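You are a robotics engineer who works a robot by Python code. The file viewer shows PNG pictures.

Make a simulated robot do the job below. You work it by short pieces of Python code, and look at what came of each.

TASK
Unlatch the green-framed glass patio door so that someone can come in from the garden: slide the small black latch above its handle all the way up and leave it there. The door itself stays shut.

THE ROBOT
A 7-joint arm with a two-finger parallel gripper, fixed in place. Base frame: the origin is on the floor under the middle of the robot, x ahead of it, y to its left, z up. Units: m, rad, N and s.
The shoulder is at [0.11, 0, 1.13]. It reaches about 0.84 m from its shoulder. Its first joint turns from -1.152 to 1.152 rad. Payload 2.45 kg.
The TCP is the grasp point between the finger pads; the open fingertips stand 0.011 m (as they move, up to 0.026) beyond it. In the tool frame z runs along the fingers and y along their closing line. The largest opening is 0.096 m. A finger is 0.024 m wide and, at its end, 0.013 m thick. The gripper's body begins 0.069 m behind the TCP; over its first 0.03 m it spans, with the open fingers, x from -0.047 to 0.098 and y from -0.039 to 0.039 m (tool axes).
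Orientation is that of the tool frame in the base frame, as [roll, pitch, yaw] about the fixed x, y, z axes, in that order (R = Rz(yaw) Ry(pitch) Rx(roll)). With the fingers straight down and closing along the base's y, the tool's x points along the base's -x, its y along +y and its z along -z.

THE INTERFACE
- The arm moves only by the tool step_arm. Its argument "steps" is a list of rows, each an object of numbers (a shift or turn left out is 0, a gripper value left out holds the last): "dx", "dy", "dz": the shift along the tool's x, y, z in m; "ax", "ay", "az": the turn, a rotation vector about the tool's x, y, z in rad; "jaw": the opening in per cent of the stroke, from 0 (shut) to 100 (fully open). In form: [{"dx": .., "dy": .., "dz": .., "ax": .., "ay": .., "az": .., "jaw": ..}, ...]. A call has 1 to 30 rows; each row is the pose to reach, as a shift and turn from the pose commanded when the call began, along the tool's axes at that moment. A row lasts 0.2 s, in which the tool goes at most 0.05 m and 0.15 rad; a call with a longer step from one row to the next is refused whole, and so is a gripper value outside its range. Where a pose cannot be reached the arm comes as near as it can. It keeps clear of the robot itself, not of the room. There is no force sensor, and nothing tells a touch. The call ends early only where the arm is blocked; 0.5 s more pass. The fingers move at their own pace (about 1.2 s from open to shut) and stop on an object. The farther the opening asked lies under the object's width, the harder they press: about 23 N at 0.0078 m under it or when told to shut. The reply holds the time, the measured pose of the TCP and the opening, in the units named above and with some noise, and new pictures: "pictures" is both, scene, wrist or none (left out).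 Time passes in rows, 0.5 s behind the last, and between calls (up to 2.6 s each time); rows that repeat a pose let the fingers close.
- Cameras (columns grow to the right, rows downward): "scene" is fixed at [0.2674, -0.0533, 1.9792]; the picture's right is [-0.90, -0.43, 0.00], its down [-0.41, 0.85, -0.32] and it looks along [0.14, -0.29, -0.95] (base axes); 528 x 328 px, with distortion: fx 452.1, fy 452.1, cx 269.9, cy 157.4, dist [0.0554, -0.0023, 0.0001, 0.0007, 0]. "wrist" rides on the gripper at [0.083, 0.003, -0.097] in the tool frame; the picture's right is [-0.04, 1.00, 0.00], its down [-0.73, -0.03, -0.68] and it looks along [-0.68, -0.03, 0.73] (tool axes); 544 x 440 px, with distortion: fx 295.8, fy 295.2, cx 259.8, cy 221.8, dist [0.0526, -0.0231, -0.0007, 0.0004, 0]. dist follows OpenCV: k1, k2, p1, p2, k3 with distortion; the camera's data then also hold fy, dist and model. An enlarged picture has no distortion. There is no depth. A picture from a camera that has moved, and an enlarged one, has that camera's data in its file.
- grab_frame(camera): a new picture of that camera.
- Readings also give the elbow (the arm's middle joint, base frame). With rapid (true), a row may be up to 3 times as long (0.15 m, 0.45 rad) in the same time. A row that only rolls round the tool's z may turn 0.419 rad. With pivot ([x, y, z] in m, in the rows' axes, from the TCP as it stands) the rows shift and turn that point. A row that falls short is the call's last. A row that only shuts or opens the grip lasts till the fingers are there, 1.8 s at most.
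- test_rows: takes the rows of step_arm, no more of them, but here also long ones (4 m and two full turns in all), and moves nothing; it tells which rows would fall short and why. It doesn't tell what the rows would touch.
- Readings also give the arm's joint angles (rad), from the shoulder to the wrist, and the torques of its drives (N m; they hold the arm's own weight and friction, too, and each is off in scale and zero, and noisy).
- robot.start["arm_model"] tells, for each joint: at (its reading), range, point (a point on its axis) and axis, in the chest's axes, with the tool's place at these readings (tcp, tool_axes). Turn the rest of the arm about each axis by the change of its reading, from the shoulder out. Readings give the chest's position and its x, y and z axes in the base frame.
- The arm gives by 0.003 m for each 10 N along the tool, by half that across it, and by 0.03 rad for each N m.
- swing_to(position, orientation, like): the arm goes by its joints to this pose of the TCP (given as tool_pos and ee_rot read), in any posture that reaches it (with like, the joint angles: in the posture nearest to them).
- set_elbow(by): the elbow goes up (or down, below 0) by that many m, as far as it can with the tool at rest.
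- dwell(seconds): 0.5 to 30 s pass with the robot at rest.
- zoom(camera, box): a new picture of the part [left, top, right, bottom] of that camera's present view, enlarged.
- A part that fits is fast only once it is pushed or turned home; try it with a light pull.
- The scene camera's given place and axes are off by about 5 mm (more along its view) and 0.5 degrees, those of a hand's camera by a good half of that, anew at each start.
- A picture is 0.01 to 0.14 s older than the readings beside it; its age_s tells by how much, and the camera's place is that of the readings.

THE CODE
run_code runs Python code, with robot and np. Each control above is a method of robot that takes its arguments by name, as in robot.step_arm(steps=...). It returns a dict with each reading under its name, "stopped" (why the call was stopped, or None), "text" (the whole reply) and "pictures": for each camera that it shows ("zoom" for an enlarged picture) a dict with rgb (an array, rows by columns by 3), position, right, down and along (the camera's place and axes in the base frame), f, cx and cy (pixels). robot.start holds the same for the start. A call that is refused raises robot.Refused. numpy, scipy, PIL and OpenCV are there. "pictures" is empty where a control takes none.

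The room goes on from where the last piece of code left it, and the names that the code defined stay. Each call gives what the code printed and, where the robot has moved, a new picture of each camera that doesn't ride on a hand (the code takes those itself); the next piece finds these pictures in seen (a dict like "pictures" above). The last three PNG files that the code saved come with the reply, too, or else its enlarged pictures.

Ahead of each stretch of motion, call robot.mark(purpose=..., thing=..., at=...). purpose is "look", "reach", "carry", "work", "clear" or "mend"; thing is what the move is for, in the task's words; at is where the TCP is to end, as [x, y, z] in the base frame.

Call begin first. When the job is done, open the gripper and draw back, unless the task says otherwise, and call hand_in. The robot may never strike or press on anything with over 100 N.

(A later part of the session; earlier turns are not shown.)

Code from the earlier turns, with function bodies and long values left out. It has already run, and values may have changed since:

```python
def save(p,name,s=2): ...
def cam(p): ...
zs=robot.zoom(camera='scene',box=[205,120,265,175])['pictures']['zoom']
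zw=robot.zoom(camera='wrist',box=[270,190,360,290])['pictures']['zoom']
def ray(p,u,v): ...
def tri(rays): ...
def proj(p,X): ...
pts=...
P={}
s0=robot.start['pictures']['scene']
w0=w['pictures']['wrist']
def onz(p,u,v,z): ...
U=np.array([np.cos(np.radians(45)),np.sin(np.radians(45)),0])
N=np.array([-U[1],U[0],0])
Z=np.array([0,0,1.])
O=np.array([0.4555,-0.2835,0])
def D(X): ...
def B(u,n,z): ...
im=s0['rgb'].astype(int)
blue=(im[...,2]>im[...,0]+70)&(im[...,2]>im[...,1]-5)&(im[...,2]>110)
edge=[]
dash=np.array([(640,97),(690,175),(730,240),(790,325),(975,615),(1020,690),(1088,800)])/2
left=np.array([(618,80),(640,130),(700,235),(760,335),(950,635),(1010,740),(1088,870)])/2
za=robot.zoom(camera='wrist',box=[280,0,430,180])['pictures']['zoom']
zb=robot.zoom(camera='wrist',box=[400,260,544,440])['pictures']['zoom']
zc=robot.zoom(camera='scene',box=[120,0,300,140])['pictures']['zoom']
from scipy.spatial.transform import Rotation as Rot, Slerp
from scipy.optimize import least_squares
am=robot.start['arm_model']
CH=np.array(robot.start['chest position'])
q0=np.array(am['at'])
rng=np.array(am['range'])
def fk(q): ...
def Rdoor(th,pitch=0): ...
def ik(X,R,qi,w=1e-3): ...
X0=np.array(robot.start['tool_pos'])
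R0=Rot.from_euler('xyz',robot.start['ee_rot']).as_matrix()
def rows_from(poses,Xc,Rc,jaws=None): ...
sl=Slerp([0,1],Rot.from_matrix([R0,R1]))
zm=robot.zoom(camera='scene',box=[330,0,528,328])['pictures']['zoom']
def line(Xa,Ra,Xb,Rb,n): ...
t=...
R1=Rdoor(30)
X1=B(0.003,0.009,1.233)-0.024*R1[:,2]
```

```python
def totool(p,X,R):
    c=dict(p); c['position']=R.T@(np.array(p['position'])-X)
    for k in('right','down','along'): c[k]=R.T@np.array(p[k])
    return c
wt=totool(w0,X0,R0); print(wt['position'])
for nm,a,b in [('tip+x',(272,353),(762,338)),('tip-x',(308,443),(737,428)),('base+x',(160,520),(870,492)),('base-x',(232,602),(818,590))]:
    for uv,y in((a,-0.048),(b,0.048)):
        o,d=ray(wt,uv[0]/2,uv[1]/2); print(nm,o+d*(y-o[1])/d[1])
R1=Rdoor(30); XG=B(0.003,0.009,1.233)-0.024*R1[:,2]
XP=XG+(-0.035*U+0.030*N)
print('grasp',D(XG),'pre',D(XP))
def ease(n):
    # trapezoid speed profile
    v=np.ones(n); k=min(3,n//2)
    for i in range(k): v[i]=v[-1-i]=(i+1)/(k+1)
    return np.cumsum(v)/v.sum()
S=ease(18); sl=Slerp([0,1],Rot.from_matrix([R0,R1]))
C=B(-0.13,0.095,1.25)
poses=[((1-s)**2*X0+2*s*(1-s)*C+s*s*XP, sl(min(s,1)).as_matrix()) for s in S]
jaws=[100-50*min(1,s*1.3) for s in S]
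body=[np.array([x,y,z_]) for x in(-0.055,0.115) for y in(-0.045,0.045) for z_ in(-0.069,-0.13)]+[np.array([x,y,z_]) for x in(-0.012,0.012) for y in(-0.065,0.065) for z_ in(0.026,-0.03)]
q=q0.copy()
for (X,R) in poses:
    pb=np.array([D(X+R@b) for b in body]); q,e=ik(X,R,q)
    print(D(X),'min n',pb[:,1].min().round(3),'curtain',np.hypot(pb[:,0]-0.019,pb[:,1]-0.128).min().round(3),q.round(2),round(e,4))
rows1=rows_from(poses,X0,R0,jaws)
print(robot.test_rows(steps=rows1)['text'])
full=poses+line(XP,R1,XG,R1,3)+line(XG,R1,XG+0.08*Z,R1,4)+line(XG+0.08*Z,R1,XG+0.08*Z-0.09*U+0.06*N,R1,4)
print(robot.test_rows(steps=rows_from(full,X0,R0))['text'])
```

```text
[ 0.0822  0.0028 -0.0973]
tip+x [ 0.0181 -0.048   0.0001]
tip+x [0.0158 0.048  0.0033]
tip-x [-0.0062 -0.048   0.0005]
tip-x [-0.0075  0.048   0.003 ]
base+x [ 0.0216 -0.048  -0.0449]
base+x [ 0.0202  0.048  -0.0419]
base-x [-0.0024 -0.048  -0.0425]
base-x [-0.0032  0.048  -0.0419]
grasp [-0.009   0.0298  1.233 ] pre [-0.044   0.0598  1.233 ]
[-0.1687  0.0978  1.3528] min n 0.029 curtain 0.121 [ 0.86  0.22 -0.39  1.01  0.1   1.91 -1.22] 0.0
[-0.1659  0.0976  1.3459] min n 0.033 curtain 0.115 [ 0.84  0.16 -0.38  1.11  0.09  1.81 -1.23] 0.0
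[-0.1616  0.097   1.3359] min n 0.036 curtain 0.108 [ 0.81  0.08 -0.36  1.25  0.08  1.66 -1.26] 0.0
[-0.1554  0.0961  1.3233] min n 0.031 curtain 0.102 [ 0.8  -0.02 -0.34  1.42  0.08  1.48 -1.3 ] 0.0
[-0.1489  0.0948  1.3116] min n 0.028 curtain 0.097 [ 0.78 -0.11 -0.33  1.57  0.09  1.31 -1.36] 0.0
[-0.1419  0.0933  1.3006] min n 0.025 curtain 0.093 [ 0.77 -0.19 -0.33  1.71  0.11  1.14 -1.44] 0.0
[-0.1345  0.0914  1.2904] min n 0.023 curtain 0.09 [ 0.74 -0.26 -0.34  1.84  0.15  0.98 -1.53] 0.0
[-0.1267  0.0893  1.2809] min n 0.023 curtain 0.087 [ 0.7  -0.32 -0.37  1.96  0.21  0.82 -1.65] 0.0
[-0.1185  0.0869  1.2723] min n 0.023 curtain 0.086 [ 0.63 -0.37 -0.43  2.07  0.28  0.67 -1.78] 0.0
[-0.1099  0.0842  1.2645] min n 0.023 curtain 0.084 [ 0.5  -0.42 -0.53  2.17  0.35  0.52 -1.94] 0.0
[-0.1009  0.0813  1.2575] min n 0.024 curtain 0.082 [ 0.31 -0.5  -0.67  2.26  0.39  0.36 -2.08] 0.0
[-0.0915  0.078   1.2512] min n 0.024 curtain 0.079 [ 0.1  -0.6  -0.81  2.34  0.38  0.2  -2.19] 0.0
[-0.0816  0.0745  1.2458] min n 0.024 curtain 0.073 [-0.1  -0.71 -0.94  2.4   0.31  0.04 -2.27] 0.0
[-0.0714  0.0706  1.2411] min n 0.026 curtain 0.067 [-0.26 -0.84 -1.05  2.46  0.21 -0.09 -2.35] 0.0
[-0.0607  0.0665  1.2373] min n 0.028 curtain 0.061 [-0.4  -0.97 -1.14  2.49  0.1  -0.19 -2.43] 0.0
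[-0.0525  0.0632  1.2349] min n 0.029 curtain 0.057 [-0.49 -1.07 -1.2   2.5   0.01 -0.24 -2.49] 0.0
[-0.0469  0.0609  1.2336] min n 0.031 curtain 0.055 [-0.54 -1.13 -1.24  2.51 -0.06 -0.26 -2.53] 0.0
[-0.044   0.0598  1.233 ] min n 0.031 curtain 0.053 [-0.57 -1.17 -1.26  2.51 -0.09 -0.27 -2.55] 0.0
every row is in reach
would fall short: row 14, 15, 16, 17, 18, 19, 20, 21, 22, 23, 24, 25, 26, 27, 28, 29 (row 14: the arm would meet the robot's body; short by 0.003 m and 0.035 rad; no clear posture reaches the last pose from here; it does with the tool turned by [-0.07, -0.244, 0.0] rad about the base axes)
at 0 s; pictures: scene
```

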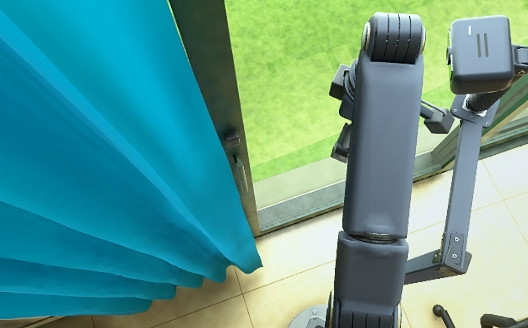

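```python
def mk(th,pre,C,jaw=50,n=18,pitch=0,up=0.06):
    R1=Rdoor(th,pitch); XG=B(0.003,0.009,1.233)-0.024*R1[:,2]; XP=XG+pre[0]*U+pre[1]*N+pre[2]*Z
    S=ease(n); sl=Slerp([0,1],Rot.from_matrix([R0,R1]))
    Cc=B(*C) if C is not None else (X0+XP)/2
    poses=[((1-s)**2*X0+2*s*(1-s)*Cc+s*s*XP, sl(min(s,1)).as_matrix()) for s in S]
    jaws=[100-(100-jaw)*min(1,s*1.5) for s in S]
    full=poses+line(XP,R1,XG,R1,3)+line(XG,R1,XG+up*Z,R1,3)+line(XG+up*Z,R1,XP+up*Z,R1,3)
    return poses,jaws,full,jaws+[jaw]*9,XP,XG,R1
for th in (22,26,30,35):
    for pre in ((-0.035,0.03,0),(-0.02,0.025,0)):
        for C in ((-0.13,0.095,1.25),None):
            poses,jaws,full,fj,XP,XG,R1=mk(th,pre,C)
            print(th,pre,C,robot.test_rows(steps=rows_from(full,X0,R0,fj))['text'][:260])
```

```text
22 (-0.035, 0.03, 0) (-0.13, 0.095, 1.25) would fall short: row 16, 17, 18, 19, 20, 21, 22 (row 16: joint 4 at its end (1 is at the shoulder); short by 0.004 m and 0.035 rad; another posture of the arm reaches the last pose)
22 (-0.035, 0.03, 0) None would fall short: row 17, 18, 19, 20, 21, 22 (row 17: joint 4 at its end (1 is at the shoulder); short by 0.007 m and 0.07 rad; another posture of the arm reaches the last pose)
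22 (-0.02, 0.025, 0) (-0.13, 0.095, 1.25) would fall short: row 16, 17, 18, 19, 20, 21, 22 (row 16: joint 4 at its end (1 is at the shoulder); short by 0.006 m and 0.052 rad; another posture of the arm reaches the last pose)
22 (-0.02, 0.025, 0) None would fall short: row 17, 18, 19, 20, 21 (row 17: joint 4 at its end (1 is at the shoulder); short by 0.007 m and 0.07 rad; another posture of the arm reaches the last pose)
26 (-0.035, 0.03, 0) (-0.13, 0.095, 1.25) every row is in reach
26 (-0.035, 0.03, 0) None every row is in reach
26 (-0.02, 0.025, 0) (-0.13, 0.095, 1.25) every row is in reach
26 (-0.02, 0.025, 0) None every row is in reach
30 (-0.035, 0.03, 0) (-0.13, 0.095, 1.25) every row is in reach
30 (-0.035, 0.03, 0) None every row is in reach
30 (-0.02, 0.025, 0) (-0.13, 0.095, 1.25) every row is in reach
30 (-0.02, 0.025, 0) None every row is in reach
35 (-0.035, 0.03, 0) (-0.13, 0.095, 1.25) would fall short: row 14, 15, 16, 17, 18, 19, 20, 21, 22, 23, 24, 25, 26, 27 (row 14: the arm would meet the robot's body; short by 0.012 m and 0.14 rad; another posture of the arm reaches the last pose)
35 (-0.035, 0.03, 0) None would fall short: row 14, 15, 16, 17, 18, 19, 20, 21, 22, 23, 24, 25, 26, 27 (row 14: the arm would meet the robot's body; short by 0.008 m and 0.087 rad; another posture of the arm reaches the last pose)
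35 (-0.02, 0.025, 0) (-0.13, 0.095, 1.25) would fall short: row 14, 15, 16, 17, 18, 19, 20, 21, 22, 23, 24, 25, 26, 27 (row 14: the arm would meet the robot's body; short by 0.011 m and 0.105 rad; another posture of the arm reaches the last pose)
35 (-0.02, 0.025, 0) None would fall short: row 14, 15, 16, 17, 18, 19, 20, 21, 22, 23, 24, 25, 26, 27 (row 14: the arm would meet the robot's body; short by 0.006 m and 0.07 rad; another posture of the arm reaches the last pose)
at 0 s; pictures: scene
```

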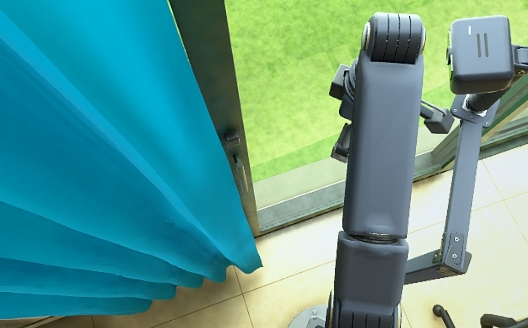

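```python
def mk2(th,pre,C,lead,jaw=50,n=18,up=0.06):
    R1=Rdoor(th); XG=B(0.003,0.009,1.233)-0.024*R1[:,2]; XP=XG+pre[0]*U+pre[1]*N+pre[2]*Z
    S=ease(n)
    # R1 = R0 * Rz(roll) * Rx(tilt)
    M=R0.T@R1; roll,mid,tilt=Rot.from_matrix(M).as_euler('ZYX')
    Cc=B(*C) if C is not None else (X0+XP)/2
    poses=[]
    for s in S:
        sr=s+lead*s*(1-s); st=s-0.3*lead*s*(1-s)
        poses.append(((1-s)**2*X0+2*s*(1-s)*Cc+s*s*XP, R0@Rot.from_euler('ZYX',[roll*sr,mid*s,tilt*st]).as_matrix()))
    jaws=[100-(100-jaw)*min(1,s*1.5) for s in S]
    full=poses+line(XP,R1,XG,R1,3)+line(XG,R1,XG+up*Z,R1,3)+line(XG+up*Z,R1,XP+up*Z,R1,3)
    return poses,jaws,full,jaws+[jaw]*9,XP,XG,R1
for lead in (0,0.6,1.0):
  for th in (22,28,35):
    poses,jaws,full,fj,XP,XG,R1=mk2(th,(-0.03,0.028,0),None,lead)
    q=q0.copy();mn=9;mx=0;Rp=R0
    for (X,R) in poses:
        pb=np.array([D(X+R@b) for b in body]); q,e=ik(X,R,q); mn=min(mn,pb[:,1].min()); mx=max(mx,np.linalg.norm(Rot.from_matrix(Rp.T@R).as_rotvec()));Rp=R
    print(lead,th,q.round(2),'elb',D(fk(q)[2][3]),'min n',round(mn,3),'step',round(mx,3),robot.test_rows(steps=rows_from(full,X0,R0,fj))['text'][:160])
```

```text
0 22 [-0.36 -0.55 -1.27  2.57 -0.68 -0.67 -1.59] elb [-0.2027  0.4872  1.4077] min n 0.013 step 0.131 would fall short: row 17, 18 (row 17: joint 4 at its end (1 is at the shoulder); short by 0.007 m and 0.07 rad; another posture of the arm reaches the last pose
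0 28 [-0.5  -0.9  -1.31  2.53 -0.6  -0.43 -1.91] elb [-0.2886  0.4873  1.3363] min n 0.013 step 0.135 every row is in reach
0 35 [-0.59 -1.18 -1.29  2.45 -0.45 -0.16 -2.23] elb [-0.3391  0.4759  1.2577] min n 0.012 step 0.14 would fall short: row 16 (row 16: the arm would meet the robot's body; short by 0.004 m and 0.035 rad; another posture of the arm reaches the last pose)
0.6 22 [-0.54 -0.92 -1.24  2.57 -0.18 -0.49 -2.27] elb [-0.2932  0.481   1.3319] min n 0.012 step 0.144 would fall short: row 16, 17, 18, 19, 20, 21, 22, 23 (row 16: the arm would meet the robot's body; short by 0.003 m and 0.035 rad; another posture of the arm re
0.6 28 [-0.58 -1.12 -1.25  2.53 -0.07 -0.35 -2.53] elb [-0.3295  0.4763  1.2776] min n 0.011 step 0.152 every row is in reach
0.6 35 [-0.62 -1.28 -1.25  2.45  0.2  -0.14 -2.91] elb [-0.3499  0.469   1.2311] min n 0.01 step 0.162 would fall short: row 14, 15, 16, 17, 18, 19, 20, 21, 22, 23, 24, 25, 26, 27 (row 14: the arm would meet the robot's body; short by 0.003 m and 0.035 rad; anoth
1.0 22 [-0.6  -1.06 -1.21  2.57  0.1  -0.49 -2.61] elb [-0.3202  0.471   1.2952] min n 0.01 step 0.158 would fall short: row 18 (row 18: joint 4 at its end (1 is at the shoulder); short by 0.004 m and 0.035 rad; another posture of the arm reaches the last pose)
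1.0 28 [-0.63 -1.26 -1.21  2.53  0.32 -0.37 -2.98] elb [-0.3479  0.4641  1.2379] min n 0.01 step 0.168 would fall short: row 15, 16, 17, 18, 19, 20, 21, 22, 23, 24, 25, 26, 27 (row 15: the arm would meet the robot's body; short by 0.01 m and 0.105 rad; another po
1.0 35 [-0.62 -1.29 -1.25  2.45  0.29 -0.15 -3.  ] elb [-0.3511  0.468   1.2276] min n 0.009 step 0.181 would fall short: row 15, 16, 17, 18, 19, 20, 21, 22, 23, 24, 25, 26, 27 (row 15: the arm would meet the robot's body; short by 0.015 m and 0.157 rad; another p
at 0 s; pictures: scene
```

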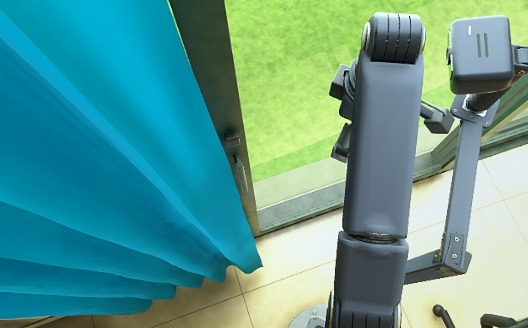

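```python
for lead in (-0.4,-0.8):
  for th in (25,30,35,40):
    poses,jaws,full,fj,XP,XG,R1=mk2(th,(-0.03,0.028,0),(-0.12,0.095,1.28),lead,n=20)
    q=q0.copy();mn=9;mx=0;Rp=R0;mc=9;q4=0
    for (X,R) in poses:
        pb=np.array([D(X+R@b) for b in body]); q,e=ik(X,R,q); mn=min(mn,pb[:,1].min()); mc=min(mc,np.hypot(pb[:,0]-0.019,pb[:,1]-0.128).min());q4=max(q4,q[3]); mx=max(mx,np.linalg.norm(Rot.from_matrix(Rp.T@R).as_rotvec()));Rp=R
    print(lead,th,q.round(2),'elb',D(fk(q)[2][3]),'min n',round(mn,3),'curt',round(mc,3),'q4',round(q4,2),'step',round(mx,3),robot.test_rows(steps=rows_from(full,X0,R0,fj))['text'][:160])
```

```text
-0.4 25 [ 0.27 -0.12 -0.89  2.56 -0.96 -1.08 -1.11] elb [-0.0725  0.4513  1.4514] min n 0.023 curt 0.038 q4 2.57 step 0.126 every row is in reach
-0.4 30 [-0.43 -0.68 -1.38  2.51 -0.98 -0.6  -1.45] elb [-0.2388  0.4867  1.3838] min n 0.022 curt 0.045 q4 2.52 step 0.131 every row is in reach
-0.4 35 [-0.56 -1.07 -1.33  2.45 -0.9  -0.24 -1.73] elb [-0.3225  0.4819  1.2891] min n 0.022 curt 0.05 q4 2.48 step 0.136 every row is in reach
-0.4 40 [-0.63 -1.3  -1.28  2.38 -0.76  0.   -1.99] elb [-0.3531  0.4659  1.2217] min n 0.022 curt 0.056 q4 2.44 step 0.142 every row is in reach
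-0.8 25 [ 1.02 -0.07 -0.19  2.56 -0.97 -1.15 -1.06] elb [-0.0496  0.4418  1.4527] min n 0.025 curt 0.034 q4 2.57 step 0.138 would fall short: row 17, 18 (row 17: joint 4 at its end (1 is at the shoulder); short by 0.007 m and 0.07 rad; another posture of the arm reaches the last pose
-0.8 30 [ 0.83 -0.02 -0.43  2.51 -1.1  -1.23 -1.  ] elb [-0.0561  0.4272  1.452 ] min n 0.025 curt 0.04 q4 2.55 step 0.145 every row is in reach
-0.8 35 [ 0.51  0.04 -0.81  2.45 -1.21 -1.34 -0.94] elb [-0.0542  0.4068  1.4504] min n 0.024 curt 0.045 q4 2.51 step 0.152 every row is in reach
-0.8 40 [-0.5  -0.64 -1.55  2.38 -1.46 -0.71 -1.06] elb [-0.2368  0.4713  1.3874] min n 0.024 curt 0.049 q4 2.49 step 0.16 every row is in reach
at 0 s; pictures: scene
```

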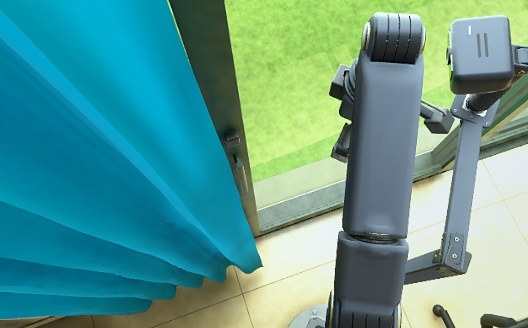

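```python
poses,jaws,full,fj,XP,XG,R1=mk2(30,(-0.028,0.028,0),(-0.12,0.097,1.28),-0.8,n=20,jaw=52)
hd=min(np.linalg.norm(D(X+R@b)-np.array([0,0.034,min(1.159,D(X+R@b)[2])])) for X,R in poses for b in body); print('handle clearance',hd)
rows1=rows_from(poses,X0,R0,jaws)
t=robot.test_rows(steps=rows1)['text']; print(t)
def show(r):
    print({k:r[k] for k in('t','stopped','tool_pos','ee_rot','gripper_width','joint angles','joint torques','elbow')}, 'door coords',D(r['tool_pos']))
if t=='every row is in reach' and hd>0.03:
    robot.mark(purpose='reach',thing='small black latch',at=[float(v) for v in XG])
    r1=robot.step_arm(steps=rows1,pictures='both'); show(r1)
    Xc,Rc=poses[-1]
    w1=r1['pictures']['wrist']; save(w1,'w1.png'); print(cam(w1))
```

```text
handle clearance 0.017860359819553612
every row is in reach
at 0 s; pictures: scene
```

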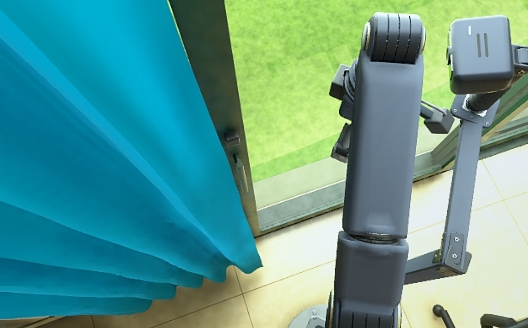

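```python
def bodyj(j):
    h=0.048*j/100
    return body[:8]+[np.array([x,sg*(h+0.013),0.026]) for x in(-0.012,0.012) for sg in(-1,1)]+[np.array([x,sg*(h+0.028),-0.03]) for x in(-0.015,0.015) for sg in(-1,1)]
hd=min(np.linalg.norm(D(X+R@b)-np.array([0,0.034,min(1.159,D(X+R@b)[2])])) for (X,R),j in zip(poses,jaws) for b in bodyj(j)); print('handle clearance',hd)
if hd>0.03:
    robot.mark(purpose='reach',thing='small black latch',at=[float(v) for v in XG])
    r1=robot.step_arm(steps=rows1,pictures='both'); show(r1)
    Xc,Rc=poses[-1]
    w1=r1['pictures']['wrist']; save(w1,'w1.png'); print(cam(w1))
```

```text
handle clearance 0.03920298525474722
{'t': 4.4, 'stopped': None, 'tool_pos': [0.3874, -0.2692, 1.2331], 'ee_rot': [-1.568, -0.001, -1.831], 'gripper_width': 0.0503, 'joint angles': [0.909, -0.017, -0.344, 2.506, -1.094, -1.234, -1.005], 'joint torques': [0.15, -5.13, 0.12, -5.42, 0.49, -1.29, -0.01], 'elbow': [0.1146, -0.0197, 1.4545]} door coords [-0.038   0.0583  1.2331]
{'position': array([ 0.2741, -0.3228,  1.2313]), 'right': array([ 0.0153,  0.0375, -0.9992]), 'down': array([-0.4685,  0.8831,  0.026 ]), 'along': array([0.8833, 0.4676, 0.0311]), 'f': 295.8, 'cx': 259.8, 'cy': 221.8, 'fy': 295.2, 'dist': array([ 0.0526, -0.0231, -0.0007,  0.0004,  0.    ]), 'model': 'radial', 'age_s': 0.022}
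at 4 s; pictures: scene, w1.png
```

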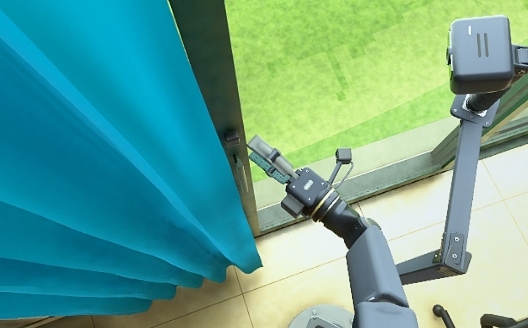

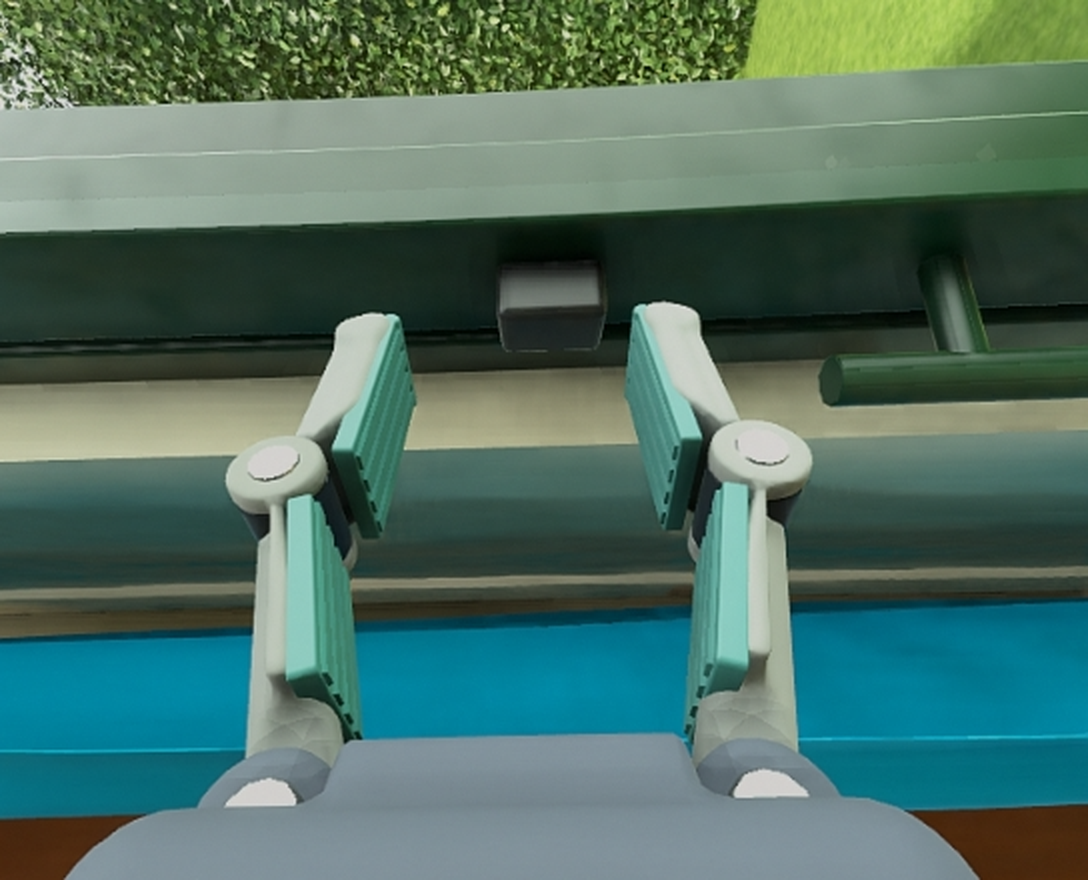

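```python
zw3=robot.zoom(camera='wrist',box=[180,100,360,220])['pictures']['zoom']; print(cam(zw3)); save(zw3,'zw3.png',3)
zs3=robot.zoom(camera='scene',box=[210,115,298,180])['pictures']['zoom']; print(cam(zs3)); save(zs3,'zs3.png',3)
for k in P: print(k,proj(zw3,P[k])*3,proj(zs3,P[k])*3)
```

```text
{'position': array([ 0.2741, -0.3228,  1.2313]), 'right': array([ 0.0153,  0.0375, -0.9992]), 'down': array([-0.4685,  0.8831,  0.026 ]), 'along': array([0.8833, 0.4676, 0.0311]), 'f': 898.6, 'cx': 241.5, 'cy': 407.2, 'age_s': 0.022}
{'position': array([ 0.2674, -0.0533,  1.9792]), 'right': array([-0.9009, -0.4341,  0.    ]), 'down': array([-0.4117,  0.8543, -0.3173]), 'along': array([ 0.1377, -0.2858, -0.9483]), 'f': 2286.6, 'cx': 344.1, 'cy': 214.2, 'age_s': 0.03}
handle top [1983.9592  893.3133] [573.2282 771.9276]
top front glass [540.7324 584.7484] [561.2086 366.028 ]
top front far [575.7928 760.5689] [378.992  431.6131]
top back glass [534.8014 372.8076] [519.8192 249.5023]
top back far [577.5603 558.6835] [333.4105 309.9337]
bot front glass [984.1338 581.4945] [579.7595 453.1818]
bot front far [968.9413 751.9814] [401.1489 513.0039]
at 4 s; pictures: zw3.png, zs3.png
```

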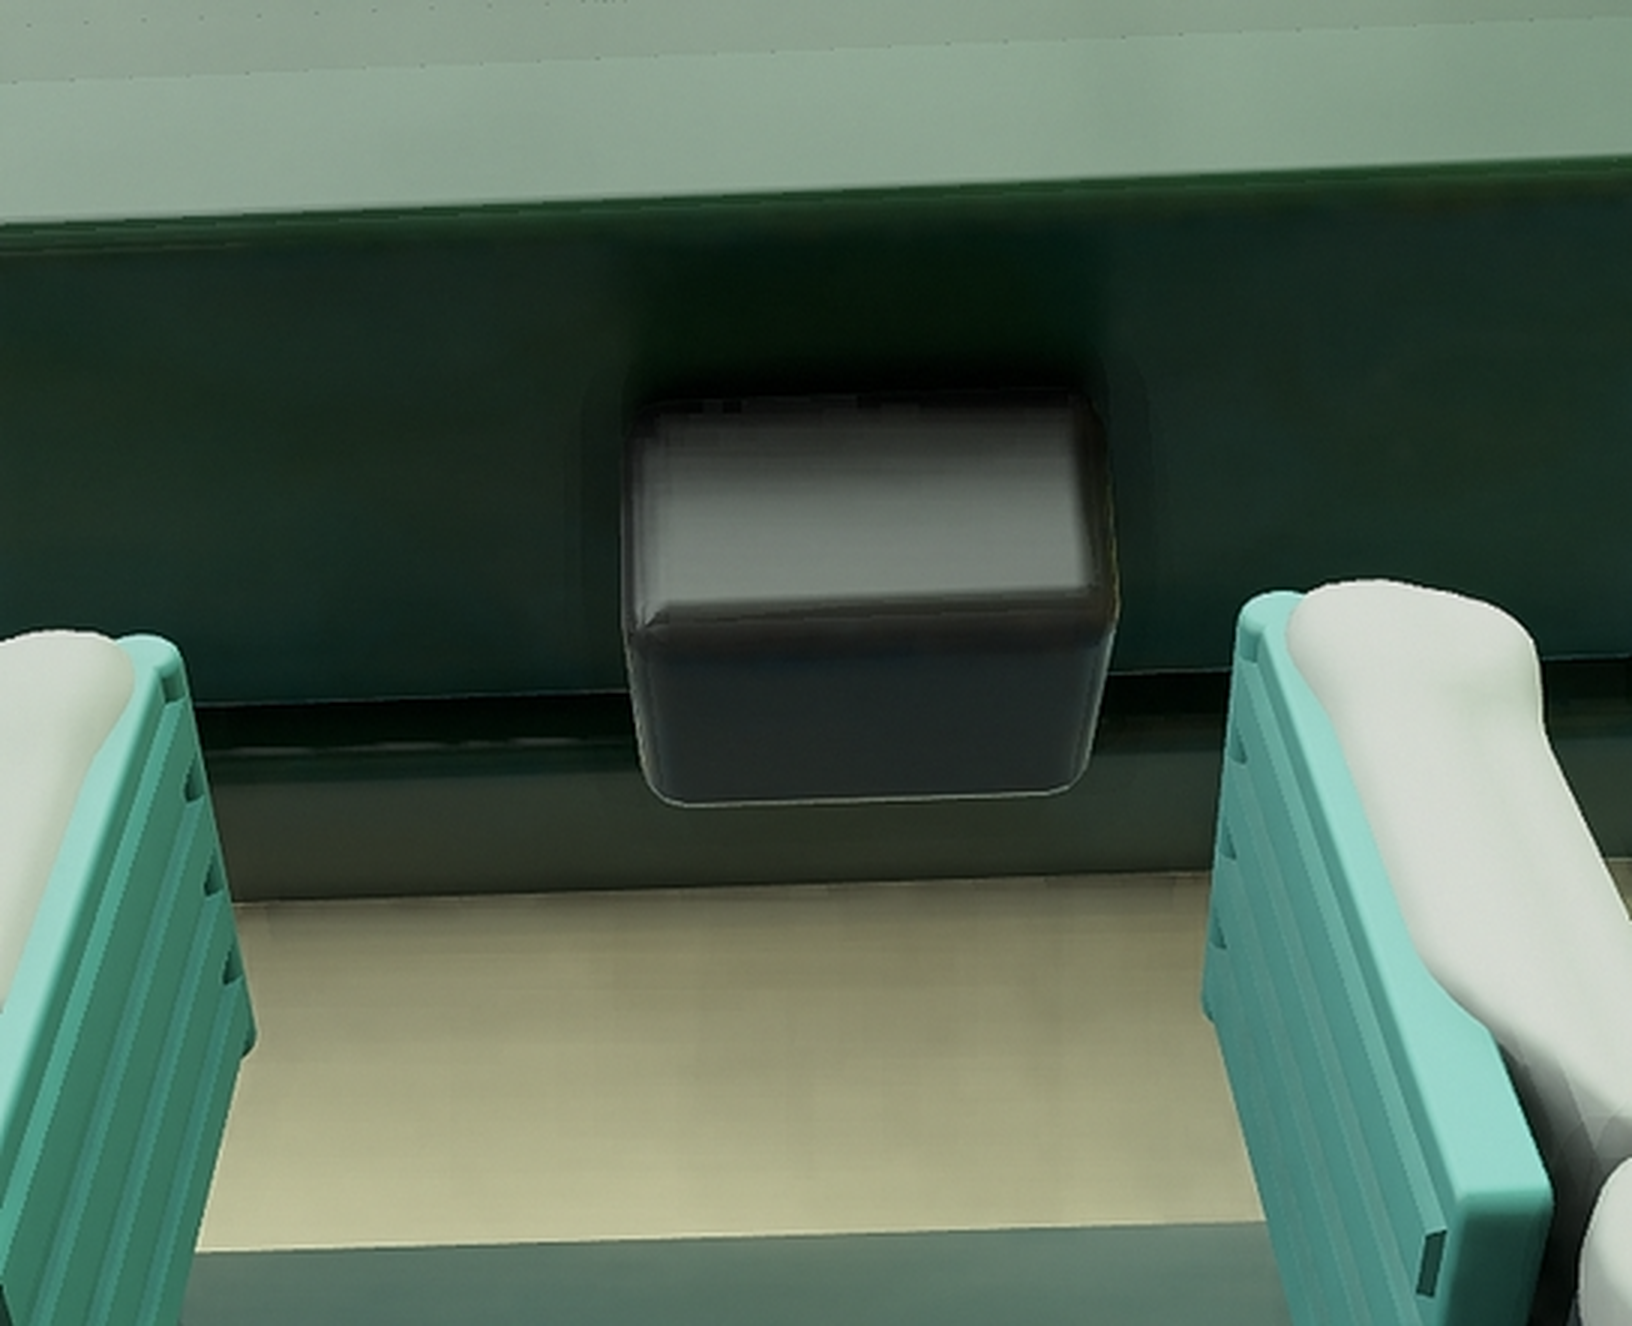

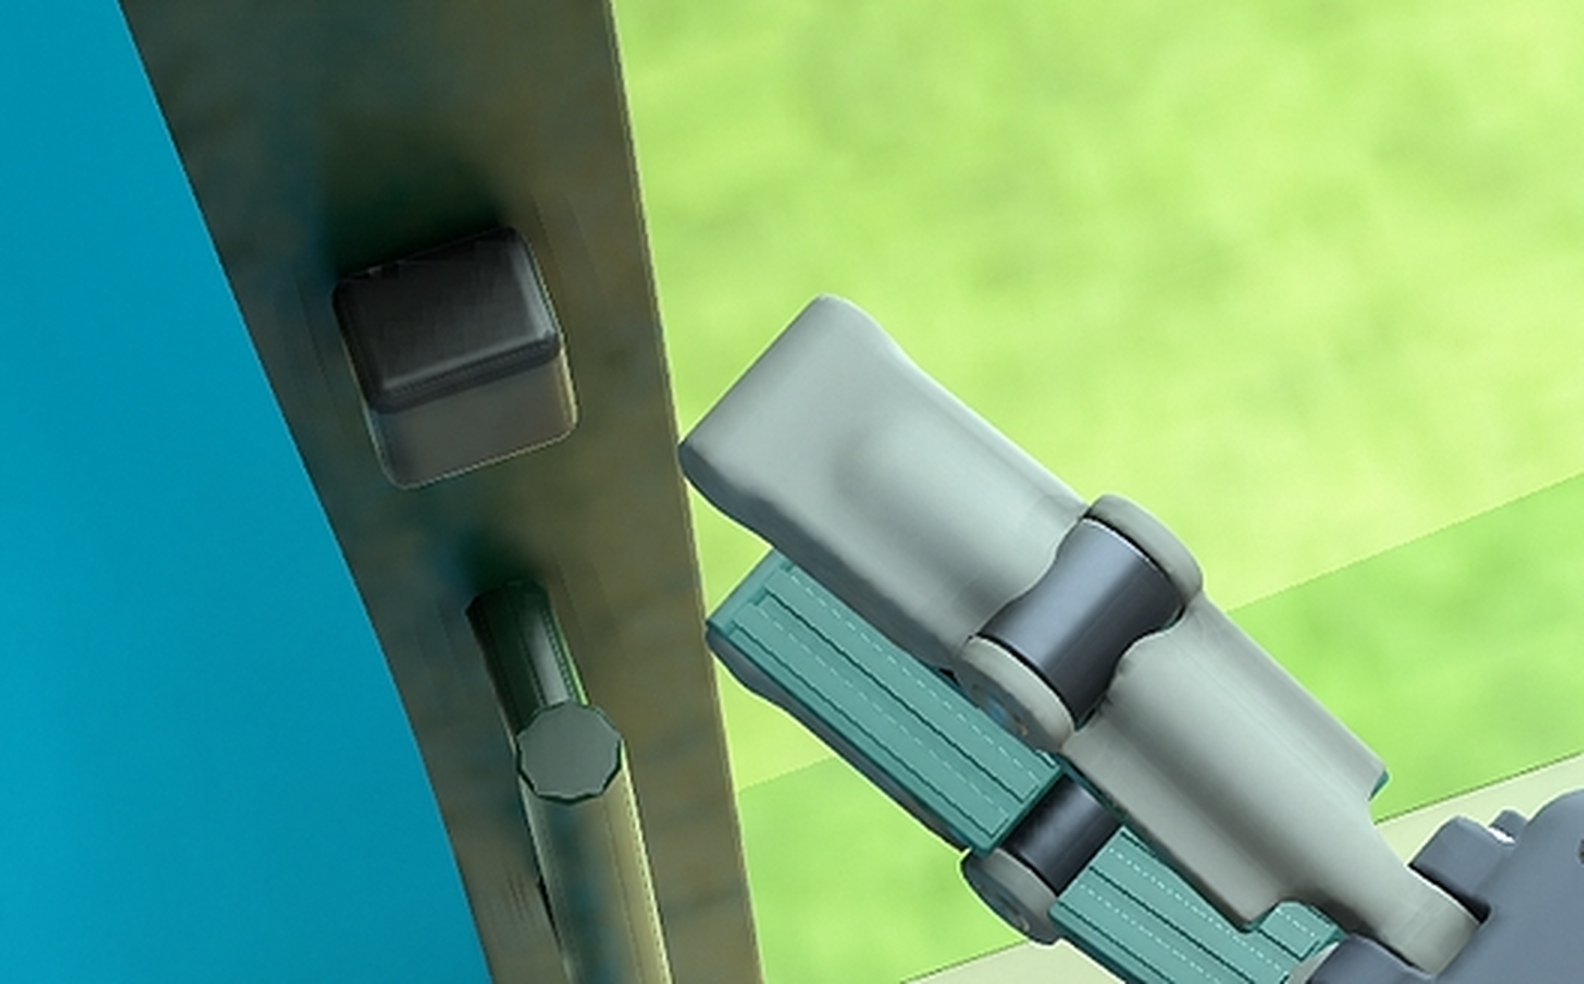

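```python
X1m=np.array(r1['tool_pos']);R1m=Rot.from_euler('xyz',r1['ee_rot']).as_matrix()
obs={'top front glass':((640,632),(558,345)),'top front far':((660,800),(375,405)),'top back glass':((635,412),(518,228)),'bot front glass':((1105,605),(577,428)),'bot front far':((1082,785),(398,487)),
 'low pad -x':((1203,1005),(708,628)),'up pad +x':((150,637),(828,297))}
for k,(a,b) in obs.items():
    X,e=tri([ray(zw3,a[0]/3,a[1]/3),ray(zs3,b[0]/3,b[1]/3)])
    print(k,D(X),np.round(e[0],4),'tool',R1m.T@(X-X1m))
    if k in pts:
        X,e=tri([ray(zw3,a[0]/3,a[1]/3),ray(zw,pts[k][1][0]/2,pts[k][1][1]/2)]);print('    wrist-wrist',D(X),np.round(e[0],4))
# joint fit
def adj(p,dp,dr,Rf=np.eye(3)):
    c=dict(p);Q=Rot.from_rotvec(Rf@dr).as_matrix();c['position']=np.array(p['position'])+Rf@dp
    for k in('right','down','along'): c[k]=Q@np.array(p[k])
    return c
sg={'top front glass':(-1,1,1),'top front far':(1,1,1),'top back glass':(-1,0,1),'top back far':(1,0,1),'bot front glass':(-1,1,-1),'bot front far':(1,1,-1)}
def res(x):
    ds,rs,dw,rw=x[0:3],x[3:6],x[6:9],x[9:12];u0,n0,z0_,hw,dep,hh,tip,fw=x[12:20];H=x[20:23]
    cs=adj(zs,ds,rs);cs3=adj(zs3,ds,rs);cw=adj(zw,dw,rw,R0);cw3=adj(zw3,dw,rw,R1m);cw1=adj(w1,dw,rw,R1m)
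    r=[]
    for k,s in sg.items():
        X=B(u0+s[0]*hw,n0+s[1]*dep,z0_+s[2]*hh)
        r+=list((proj(cs,X)-np.array(pts[k][0])/2)/2.5);r+=list((proj(cw,X)-np.array(pts[k][1])/2)/2.5)
        if k in obs: r+=list((proj(cw3,X)-np.array(obs[k][0])/3)/2.5)
    r+=list((proj(cs,H)-np.array([579,531])/2)/1.5)+list((proj(cw,H)-np.array([627,125])/2)/1.5)+list((proj(cw1,H)-np.array([830,381])/2)/1)
    h=0.0503/2
    T=lambda a,b,c:X1m+R1m@np.array([a,b,c])
    for Xf,a,b in ((T(-fw,h+0.0005,tip),(1203,1005),(708,628)),(T(fw,-h-0.002,tip),(150,637),(828,297)),(T(-fw,-h-0.0005,tip),(257,1040),None),(T(fw,h+0.002,tip),(1268,595),None)):
        r+=list((proj(cw3,Xf)-np.array(a)/3)/3)
        if b: r+=list((proj(cs3,Xf)-np.array(b)/3)/3)
    r+=list(ds/0.005)+list(rs/0.009)+list(dw/0.003)+list(rw/0.005)+[(fw-0.0115)/0.001,(tip-0.023)/0.003]
    return np.array(r)
x0=np.r_[np.zeros(12),0,0,1.233,0.011,0.016,0.0135,0.023,0.0115,P['handle top']]
s=least_squares(res,x0,x_scale=0.001);xs=s.x;cov=np.linalg.inv(s.jac.T@s.jac)
print('cams',xs[:12]);print('latch u,n,z,hw,dep,hh,tip,fw',xs[12:20],'\nsd',np.sqrt(np.diag(cov))[12:20],'handle',D(xs[20:23]),'rms',np.sqrt(np.mean(s.fun**2)))
```

```text
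top front glass [-0.0103  0.0142  1.2419] 0.0035 tool [-0.0019 -0.0087  0.0521]
    wrist-wrist [-0.0057  0.0147  1.2409] 0.0006
top front far [0.0117 0.0146 1.242 ] 0.0037 tool [-0.0211 -0.0088  0.0627]
    wrist-wrist [0.0164 0.0159 1.241 ] 0.0003
top back glass [-0.0103 -0.0013  1.2421] 0.0034 tool [ 0.0058 -0.0088  0.0654]
    wrist-wrist [-0.0055 -0.0008  1.2411] 0.0001
bot front glass [-0.011   0.0139  1.2134] 0.0034 tool [-0.0012  0.0198  0.0518]
    wrist-wrist [-0.0045  0.0141  1.2116] 0.0001
bot front far [0.0113 0.0145 1.213 ] 0.0039 tool [-0.0208  0.0202  0.0626]
    wrist-wrist [0.0188 0.0147 1.2111] 0.0002
low pad -x [-0.0183  0.0425  1.2106] 0.0038 tool [-0.0092  0.0226  0.0234]
up pad +x [-0.0384  0.0285  1.2652] 0.0045 tool [ 0.0153 -0.0321  0.0257]
cams [-0.001   0.0041 -0.0021  0.0042 -0.0016 -0.0029 -0.0021  0.0033  0.0047
  0.0037  0.0026  0.0093]
latch u,n,z,hw,dep,hh,tip,fw [0.0033 0.0002 1.2246 0.0112 0.0154 0.0141 0.0243 0.0124] 
sd [0.0007 0.0006 0.0003 0.0002 0.0004 0.0002 0.0008 0.0003] handle [0.0033 0.0339 1.1492] rms 0.622241952969327
at 4 s; pictures: none, as the robot has not moved
```

```python
LU,LN,LZ=xs[12],xs[13],xs[14]
XG=B(LU+0.004,LN+0.009,LZ)-0.026*R1[:,2]; print(D(XG))
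S=ease(5)
ps=[]
for s_ in S:
    X=Xc+(XG-Xc)*s_; X[2]=Xc[2]+(XG[2]-Xc[2])*min(1,s_*1.6); ps.append((X,R1))
rows=rows_from(ps,Xc,Rc)
print(robot.test_rows(steps=rows)['text'])
robot.mark(purpose='reach',thing='small black latch',at=[float(v) for v in XG])
r2=robot.step_arm(steps=rows,pictures='wrist'); show(r2); Xc=XG.copy()
save(r2['pictures']['wrist'],'w2.png')
zw4=robot.zoom(camera='wrist',box=[180,100,360,220])['pictures']['zoom']; save(zw4,'zw4.png',2)
zs4=robot.zoom(camera='scene',box=[210,115,298,180])['pictures']['zoom']; save(zs4,'zs4.png',2)
```

```text
[-0.0057  0.0317  1.2246]
every row is in reach
{'t': 5.8, 'stopped': None, 'tool_pos': [0.4286, -0.2661, 1.2262], 'ee_rot': [-1.568, 0.001, -1.831], 'gripper_width': 0.0503, 'joint angles': [0.824, 0.047, -0.267, 2.48, -0.923, -1.18, -1.082], 'joint torques': [0.03, -5.59, 0.27, -5.33, 0.4, -1.3, -0.06], 'elbow': [0.1322, -0.0364, 1.4515]} door coords [-0.0067  0.0313  1.2262]
at 6 s; pictures: scene, w2.png, zw4.png, zs4.png
```

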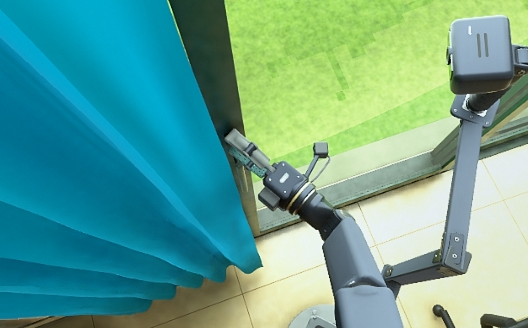

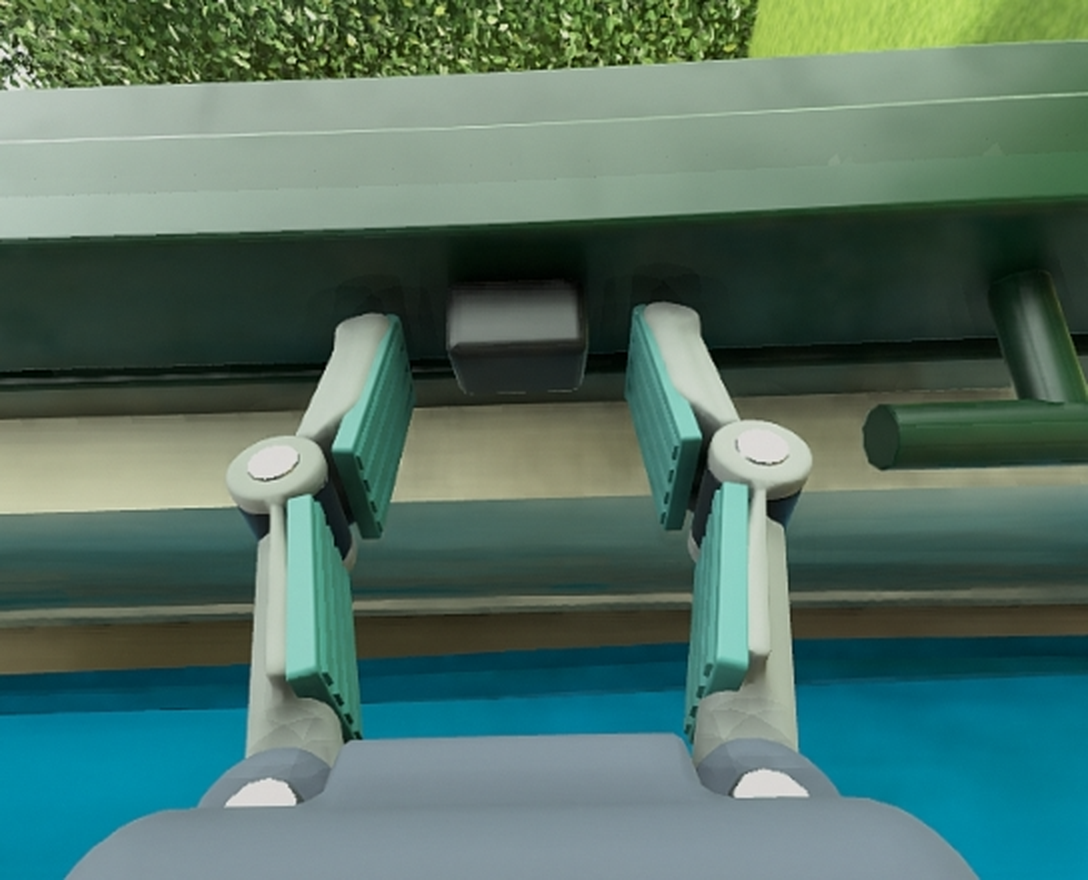

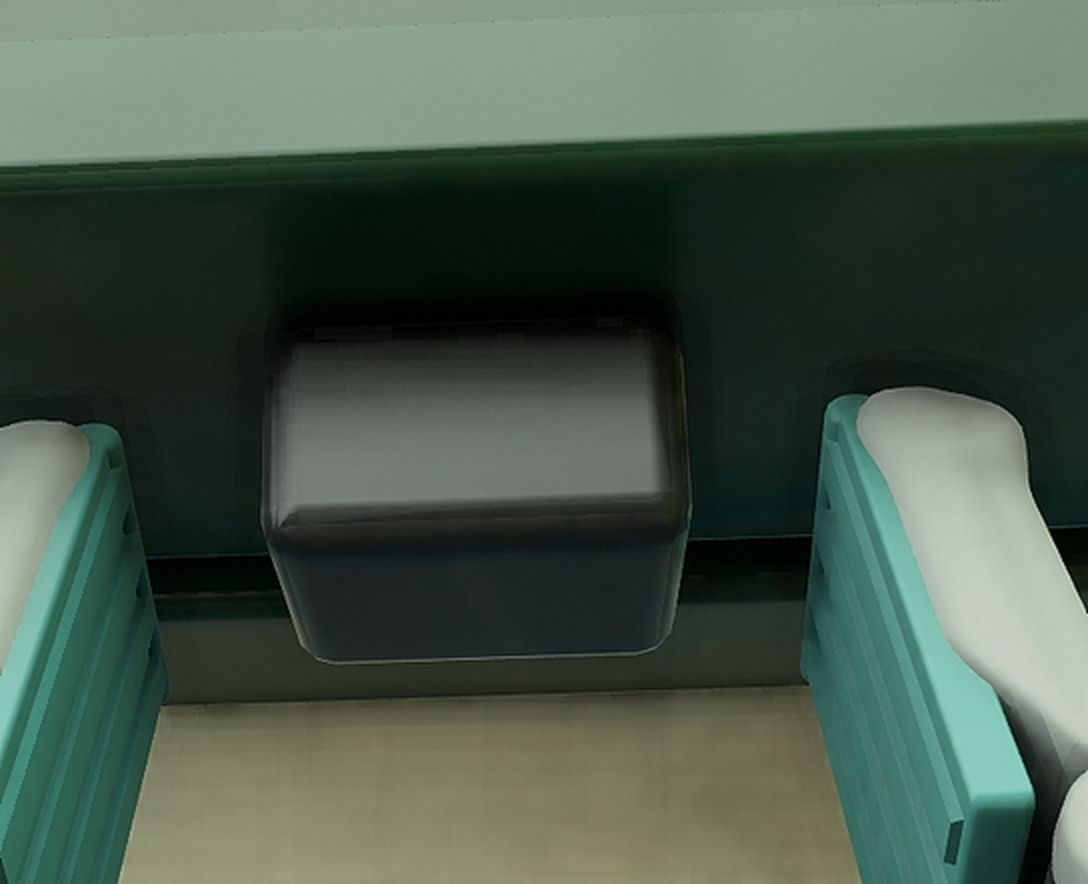

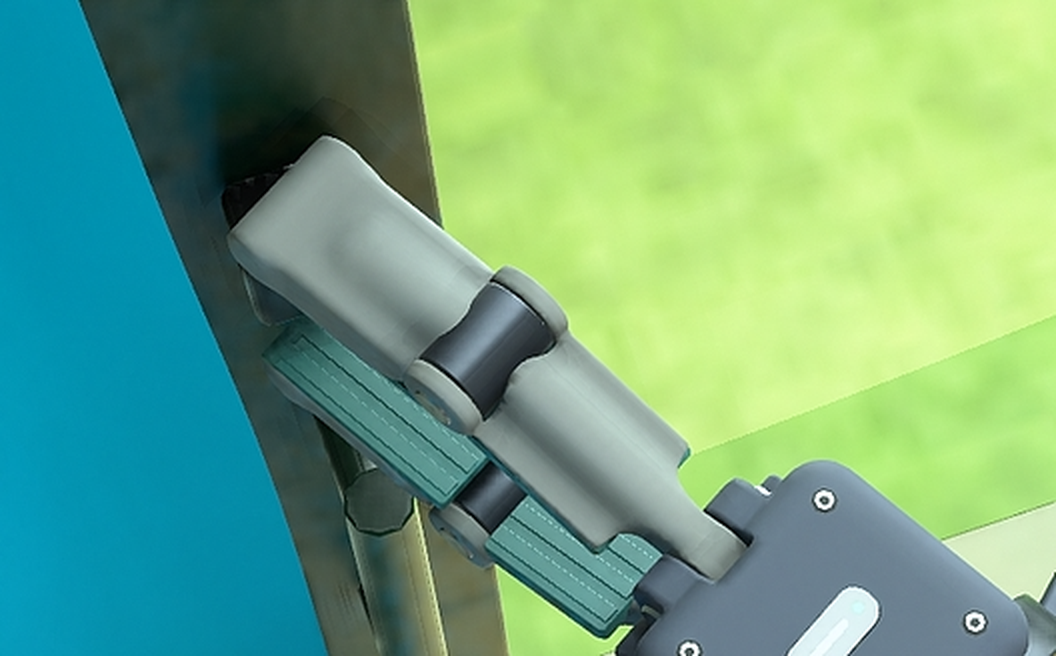

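```python
robot.mark(purpose='reach',thing='small black latch',at=[float(v) for v in XG])
r3=robot.step_arm(steps=[{'jaw':22}],pictures='wrist'); show(r3)
save(r3['pictures']['wrist'],'w3.png')
zw5=robot.zoom(camera='wrist',box=[180,100,360,220])['pictures']['zoom']; save(zw5,'zw5.png',2)
def jac(q):
    p,R,pts_,axs=fk(np.array(q)); return np.array([np.cross(a,p-o) for a,o in zip(axs,pts_)]).T, p, R
J,p_,R_=jac(r3['joint angles']); print('dz/dq',J[2])
```

```text
{'t': 6.9, 'stopped': None, 'tool_pos': [0.4286, -0.2661, 1.2263], 'ee_rot': [-1.568, 0.001, -1.831], 'gripper_width': 0.0301, 'joint angles': [0.824, 0.047, -0.267, 2.48, -0.923, -1.18, -1.082], 'joint torques': [0.09, -5.72, 0.06, -5.03, 0.47, -1.43, -0.09], 'elbow': [0.1322, -0.0364, 1.4515]} door coords [-0.0067  0.0313  1.2263]
dz/dq [-0.     -0.4122  0.0025 -0.341   0.0938 -0.1914 -0.    ]
at 7 s; pictures: scene, w3.png, zw5.png
```

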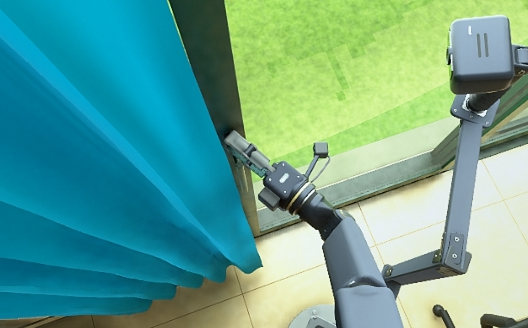

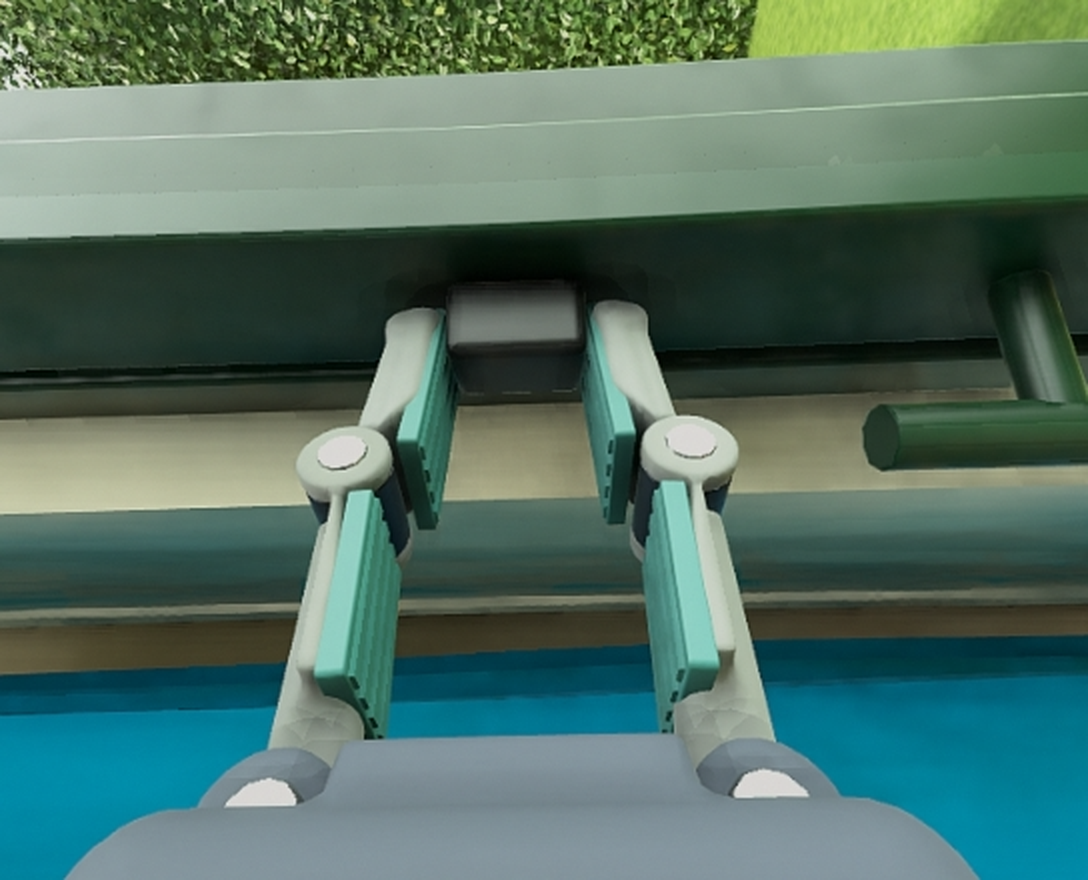

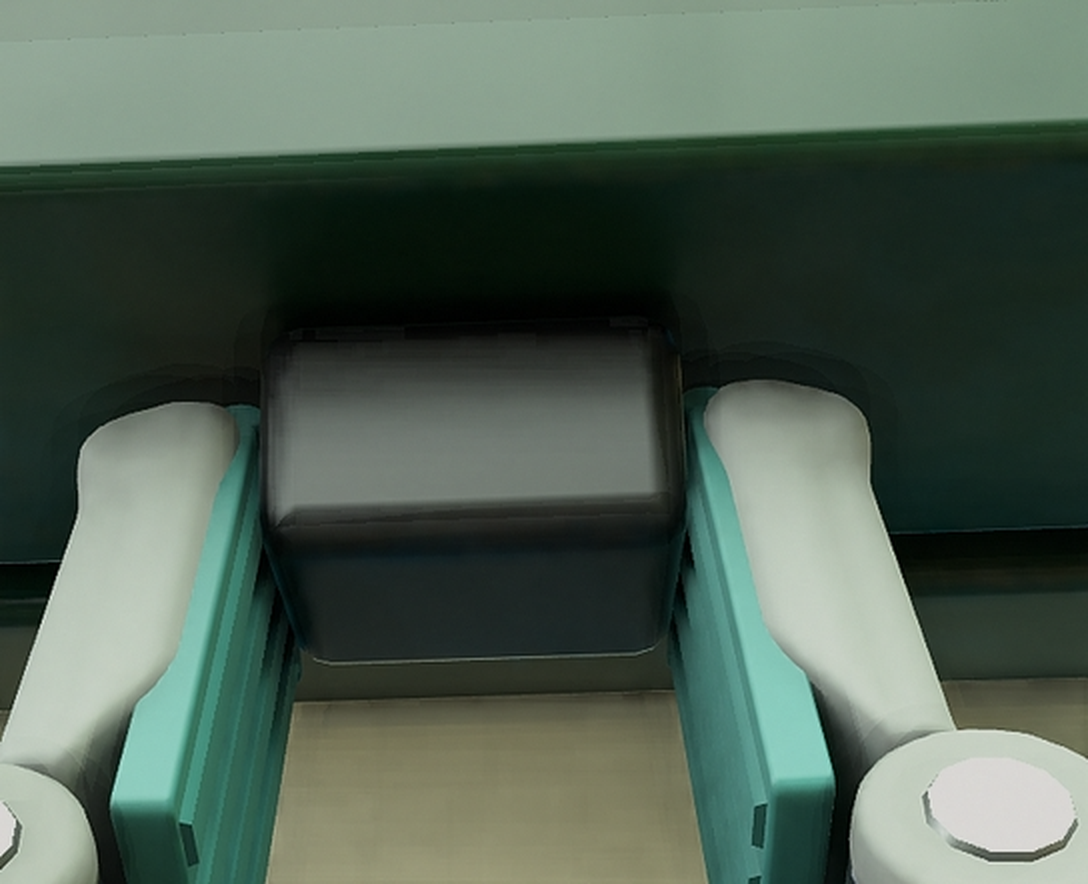

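```python
tau0=(np.array(r3['joint torques'])+np.array(r2['joint torques']))/2
def force(r):
    J,_,_=jac(r['joint angles']); dt=np.array(r['joint torques'])-tau0
    return np.linalg.lstsq(J.T,dt,rcond=None)[0]
robot.mark(purpose='work',thing='small black latch',at=[float(v) for v in XG+0.03*Z])
log=[];zprev=r3['tool_pos'][2]
for i,dz in enumerate([0.010,0.006,0.006,0.006,0.006,0.006,0.006,0.006]):
    Xn=Xc+dz*Z
    rr=robot.step_arm(steps=rows_from(line(Xc,Rc,Xn,Rc,2 if dz>0.007 else 1),Xc,Rc)); Xc=Xn
    F=force(rr); zz=rr['tool_pos'][2]; log.append(rr)
    print(i,'cmd',round(Xc[2],4),'meas',D(rr['tool_pos']),'adv',round(zz-zprev,4),'lag',round(Xc[2]-zz,4),'F',F.round(1),'w',rr['gripper_width'],rr['ee_rot'],rr['joint torques'],rr['stopped'])
    zprev=zz
    if rr['stopped'] or F[2]>20 or Xc[2]-zz>0.0035: break
w6=robot.grab_frame(camera='wrist')['pictures']['wrist']; save(w6,'w6.png')
zw6=robot.zoom(camera='wrist',box=[180,100,360,220])['pictures']['zoom']; save(zw6,'zw6.png',2)
```

```text
0 cmd 1.2346 meas [-0.0045  0.0318  1.2358] adv 0.0095 lag -0.0012 F [-1.7 -1.1  2.2] w 0.0301 [-1.57, 0.002, -1.831] [0.92, -6.68, -0.57, -5.98, 0.9, -1.38, -0.03] None
1 cmd 1.2406 meas [-0.0054  0.0314  1.2407] adv 0.0049 lag -0.0001 F [ 0.5 -2.3  2.6] w 0.0301 [-1.57, 0.002, -1.831] [0.55, -6.65, -0.5, -6.58, 1.12, -1.28, -0.03] None
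2 cmd 1.2466 meas [-0.0059  0.0308  1.2471] adv 0.0064 lag -0.0005 F [-0.3 -4.1  0.9] w 0.0301 [-1.571, -0.001, -1.83] [1.42, -5.55, -1.34, -6.19, 1.28, -1.38, -0.19] None
3 cmd 1.2526 meas [-0.005   0.0305  1.2509] adv 0.0038 lag 0.0017 F [-0.1 -4.   7.6] w 0.0301 [-1.572, -0.001, -1.83] [1.28, -8.48, -1.29, -8.72, 1.81, -2.25, -0.01] None
4 cmd 1.2586 meas [-0.0049  0.0303  1.2514] adv 0.0005 lag 0.0072 F [-2.6  0.1 24.8] w 0.0301 [-1.587, 0.003, -1.829] [0.67, -16.23, -0.55, -14.13, 3.12, -5.37, 0.02] None
at 10 s; pictures: scene, w6.png, zw6.png
```

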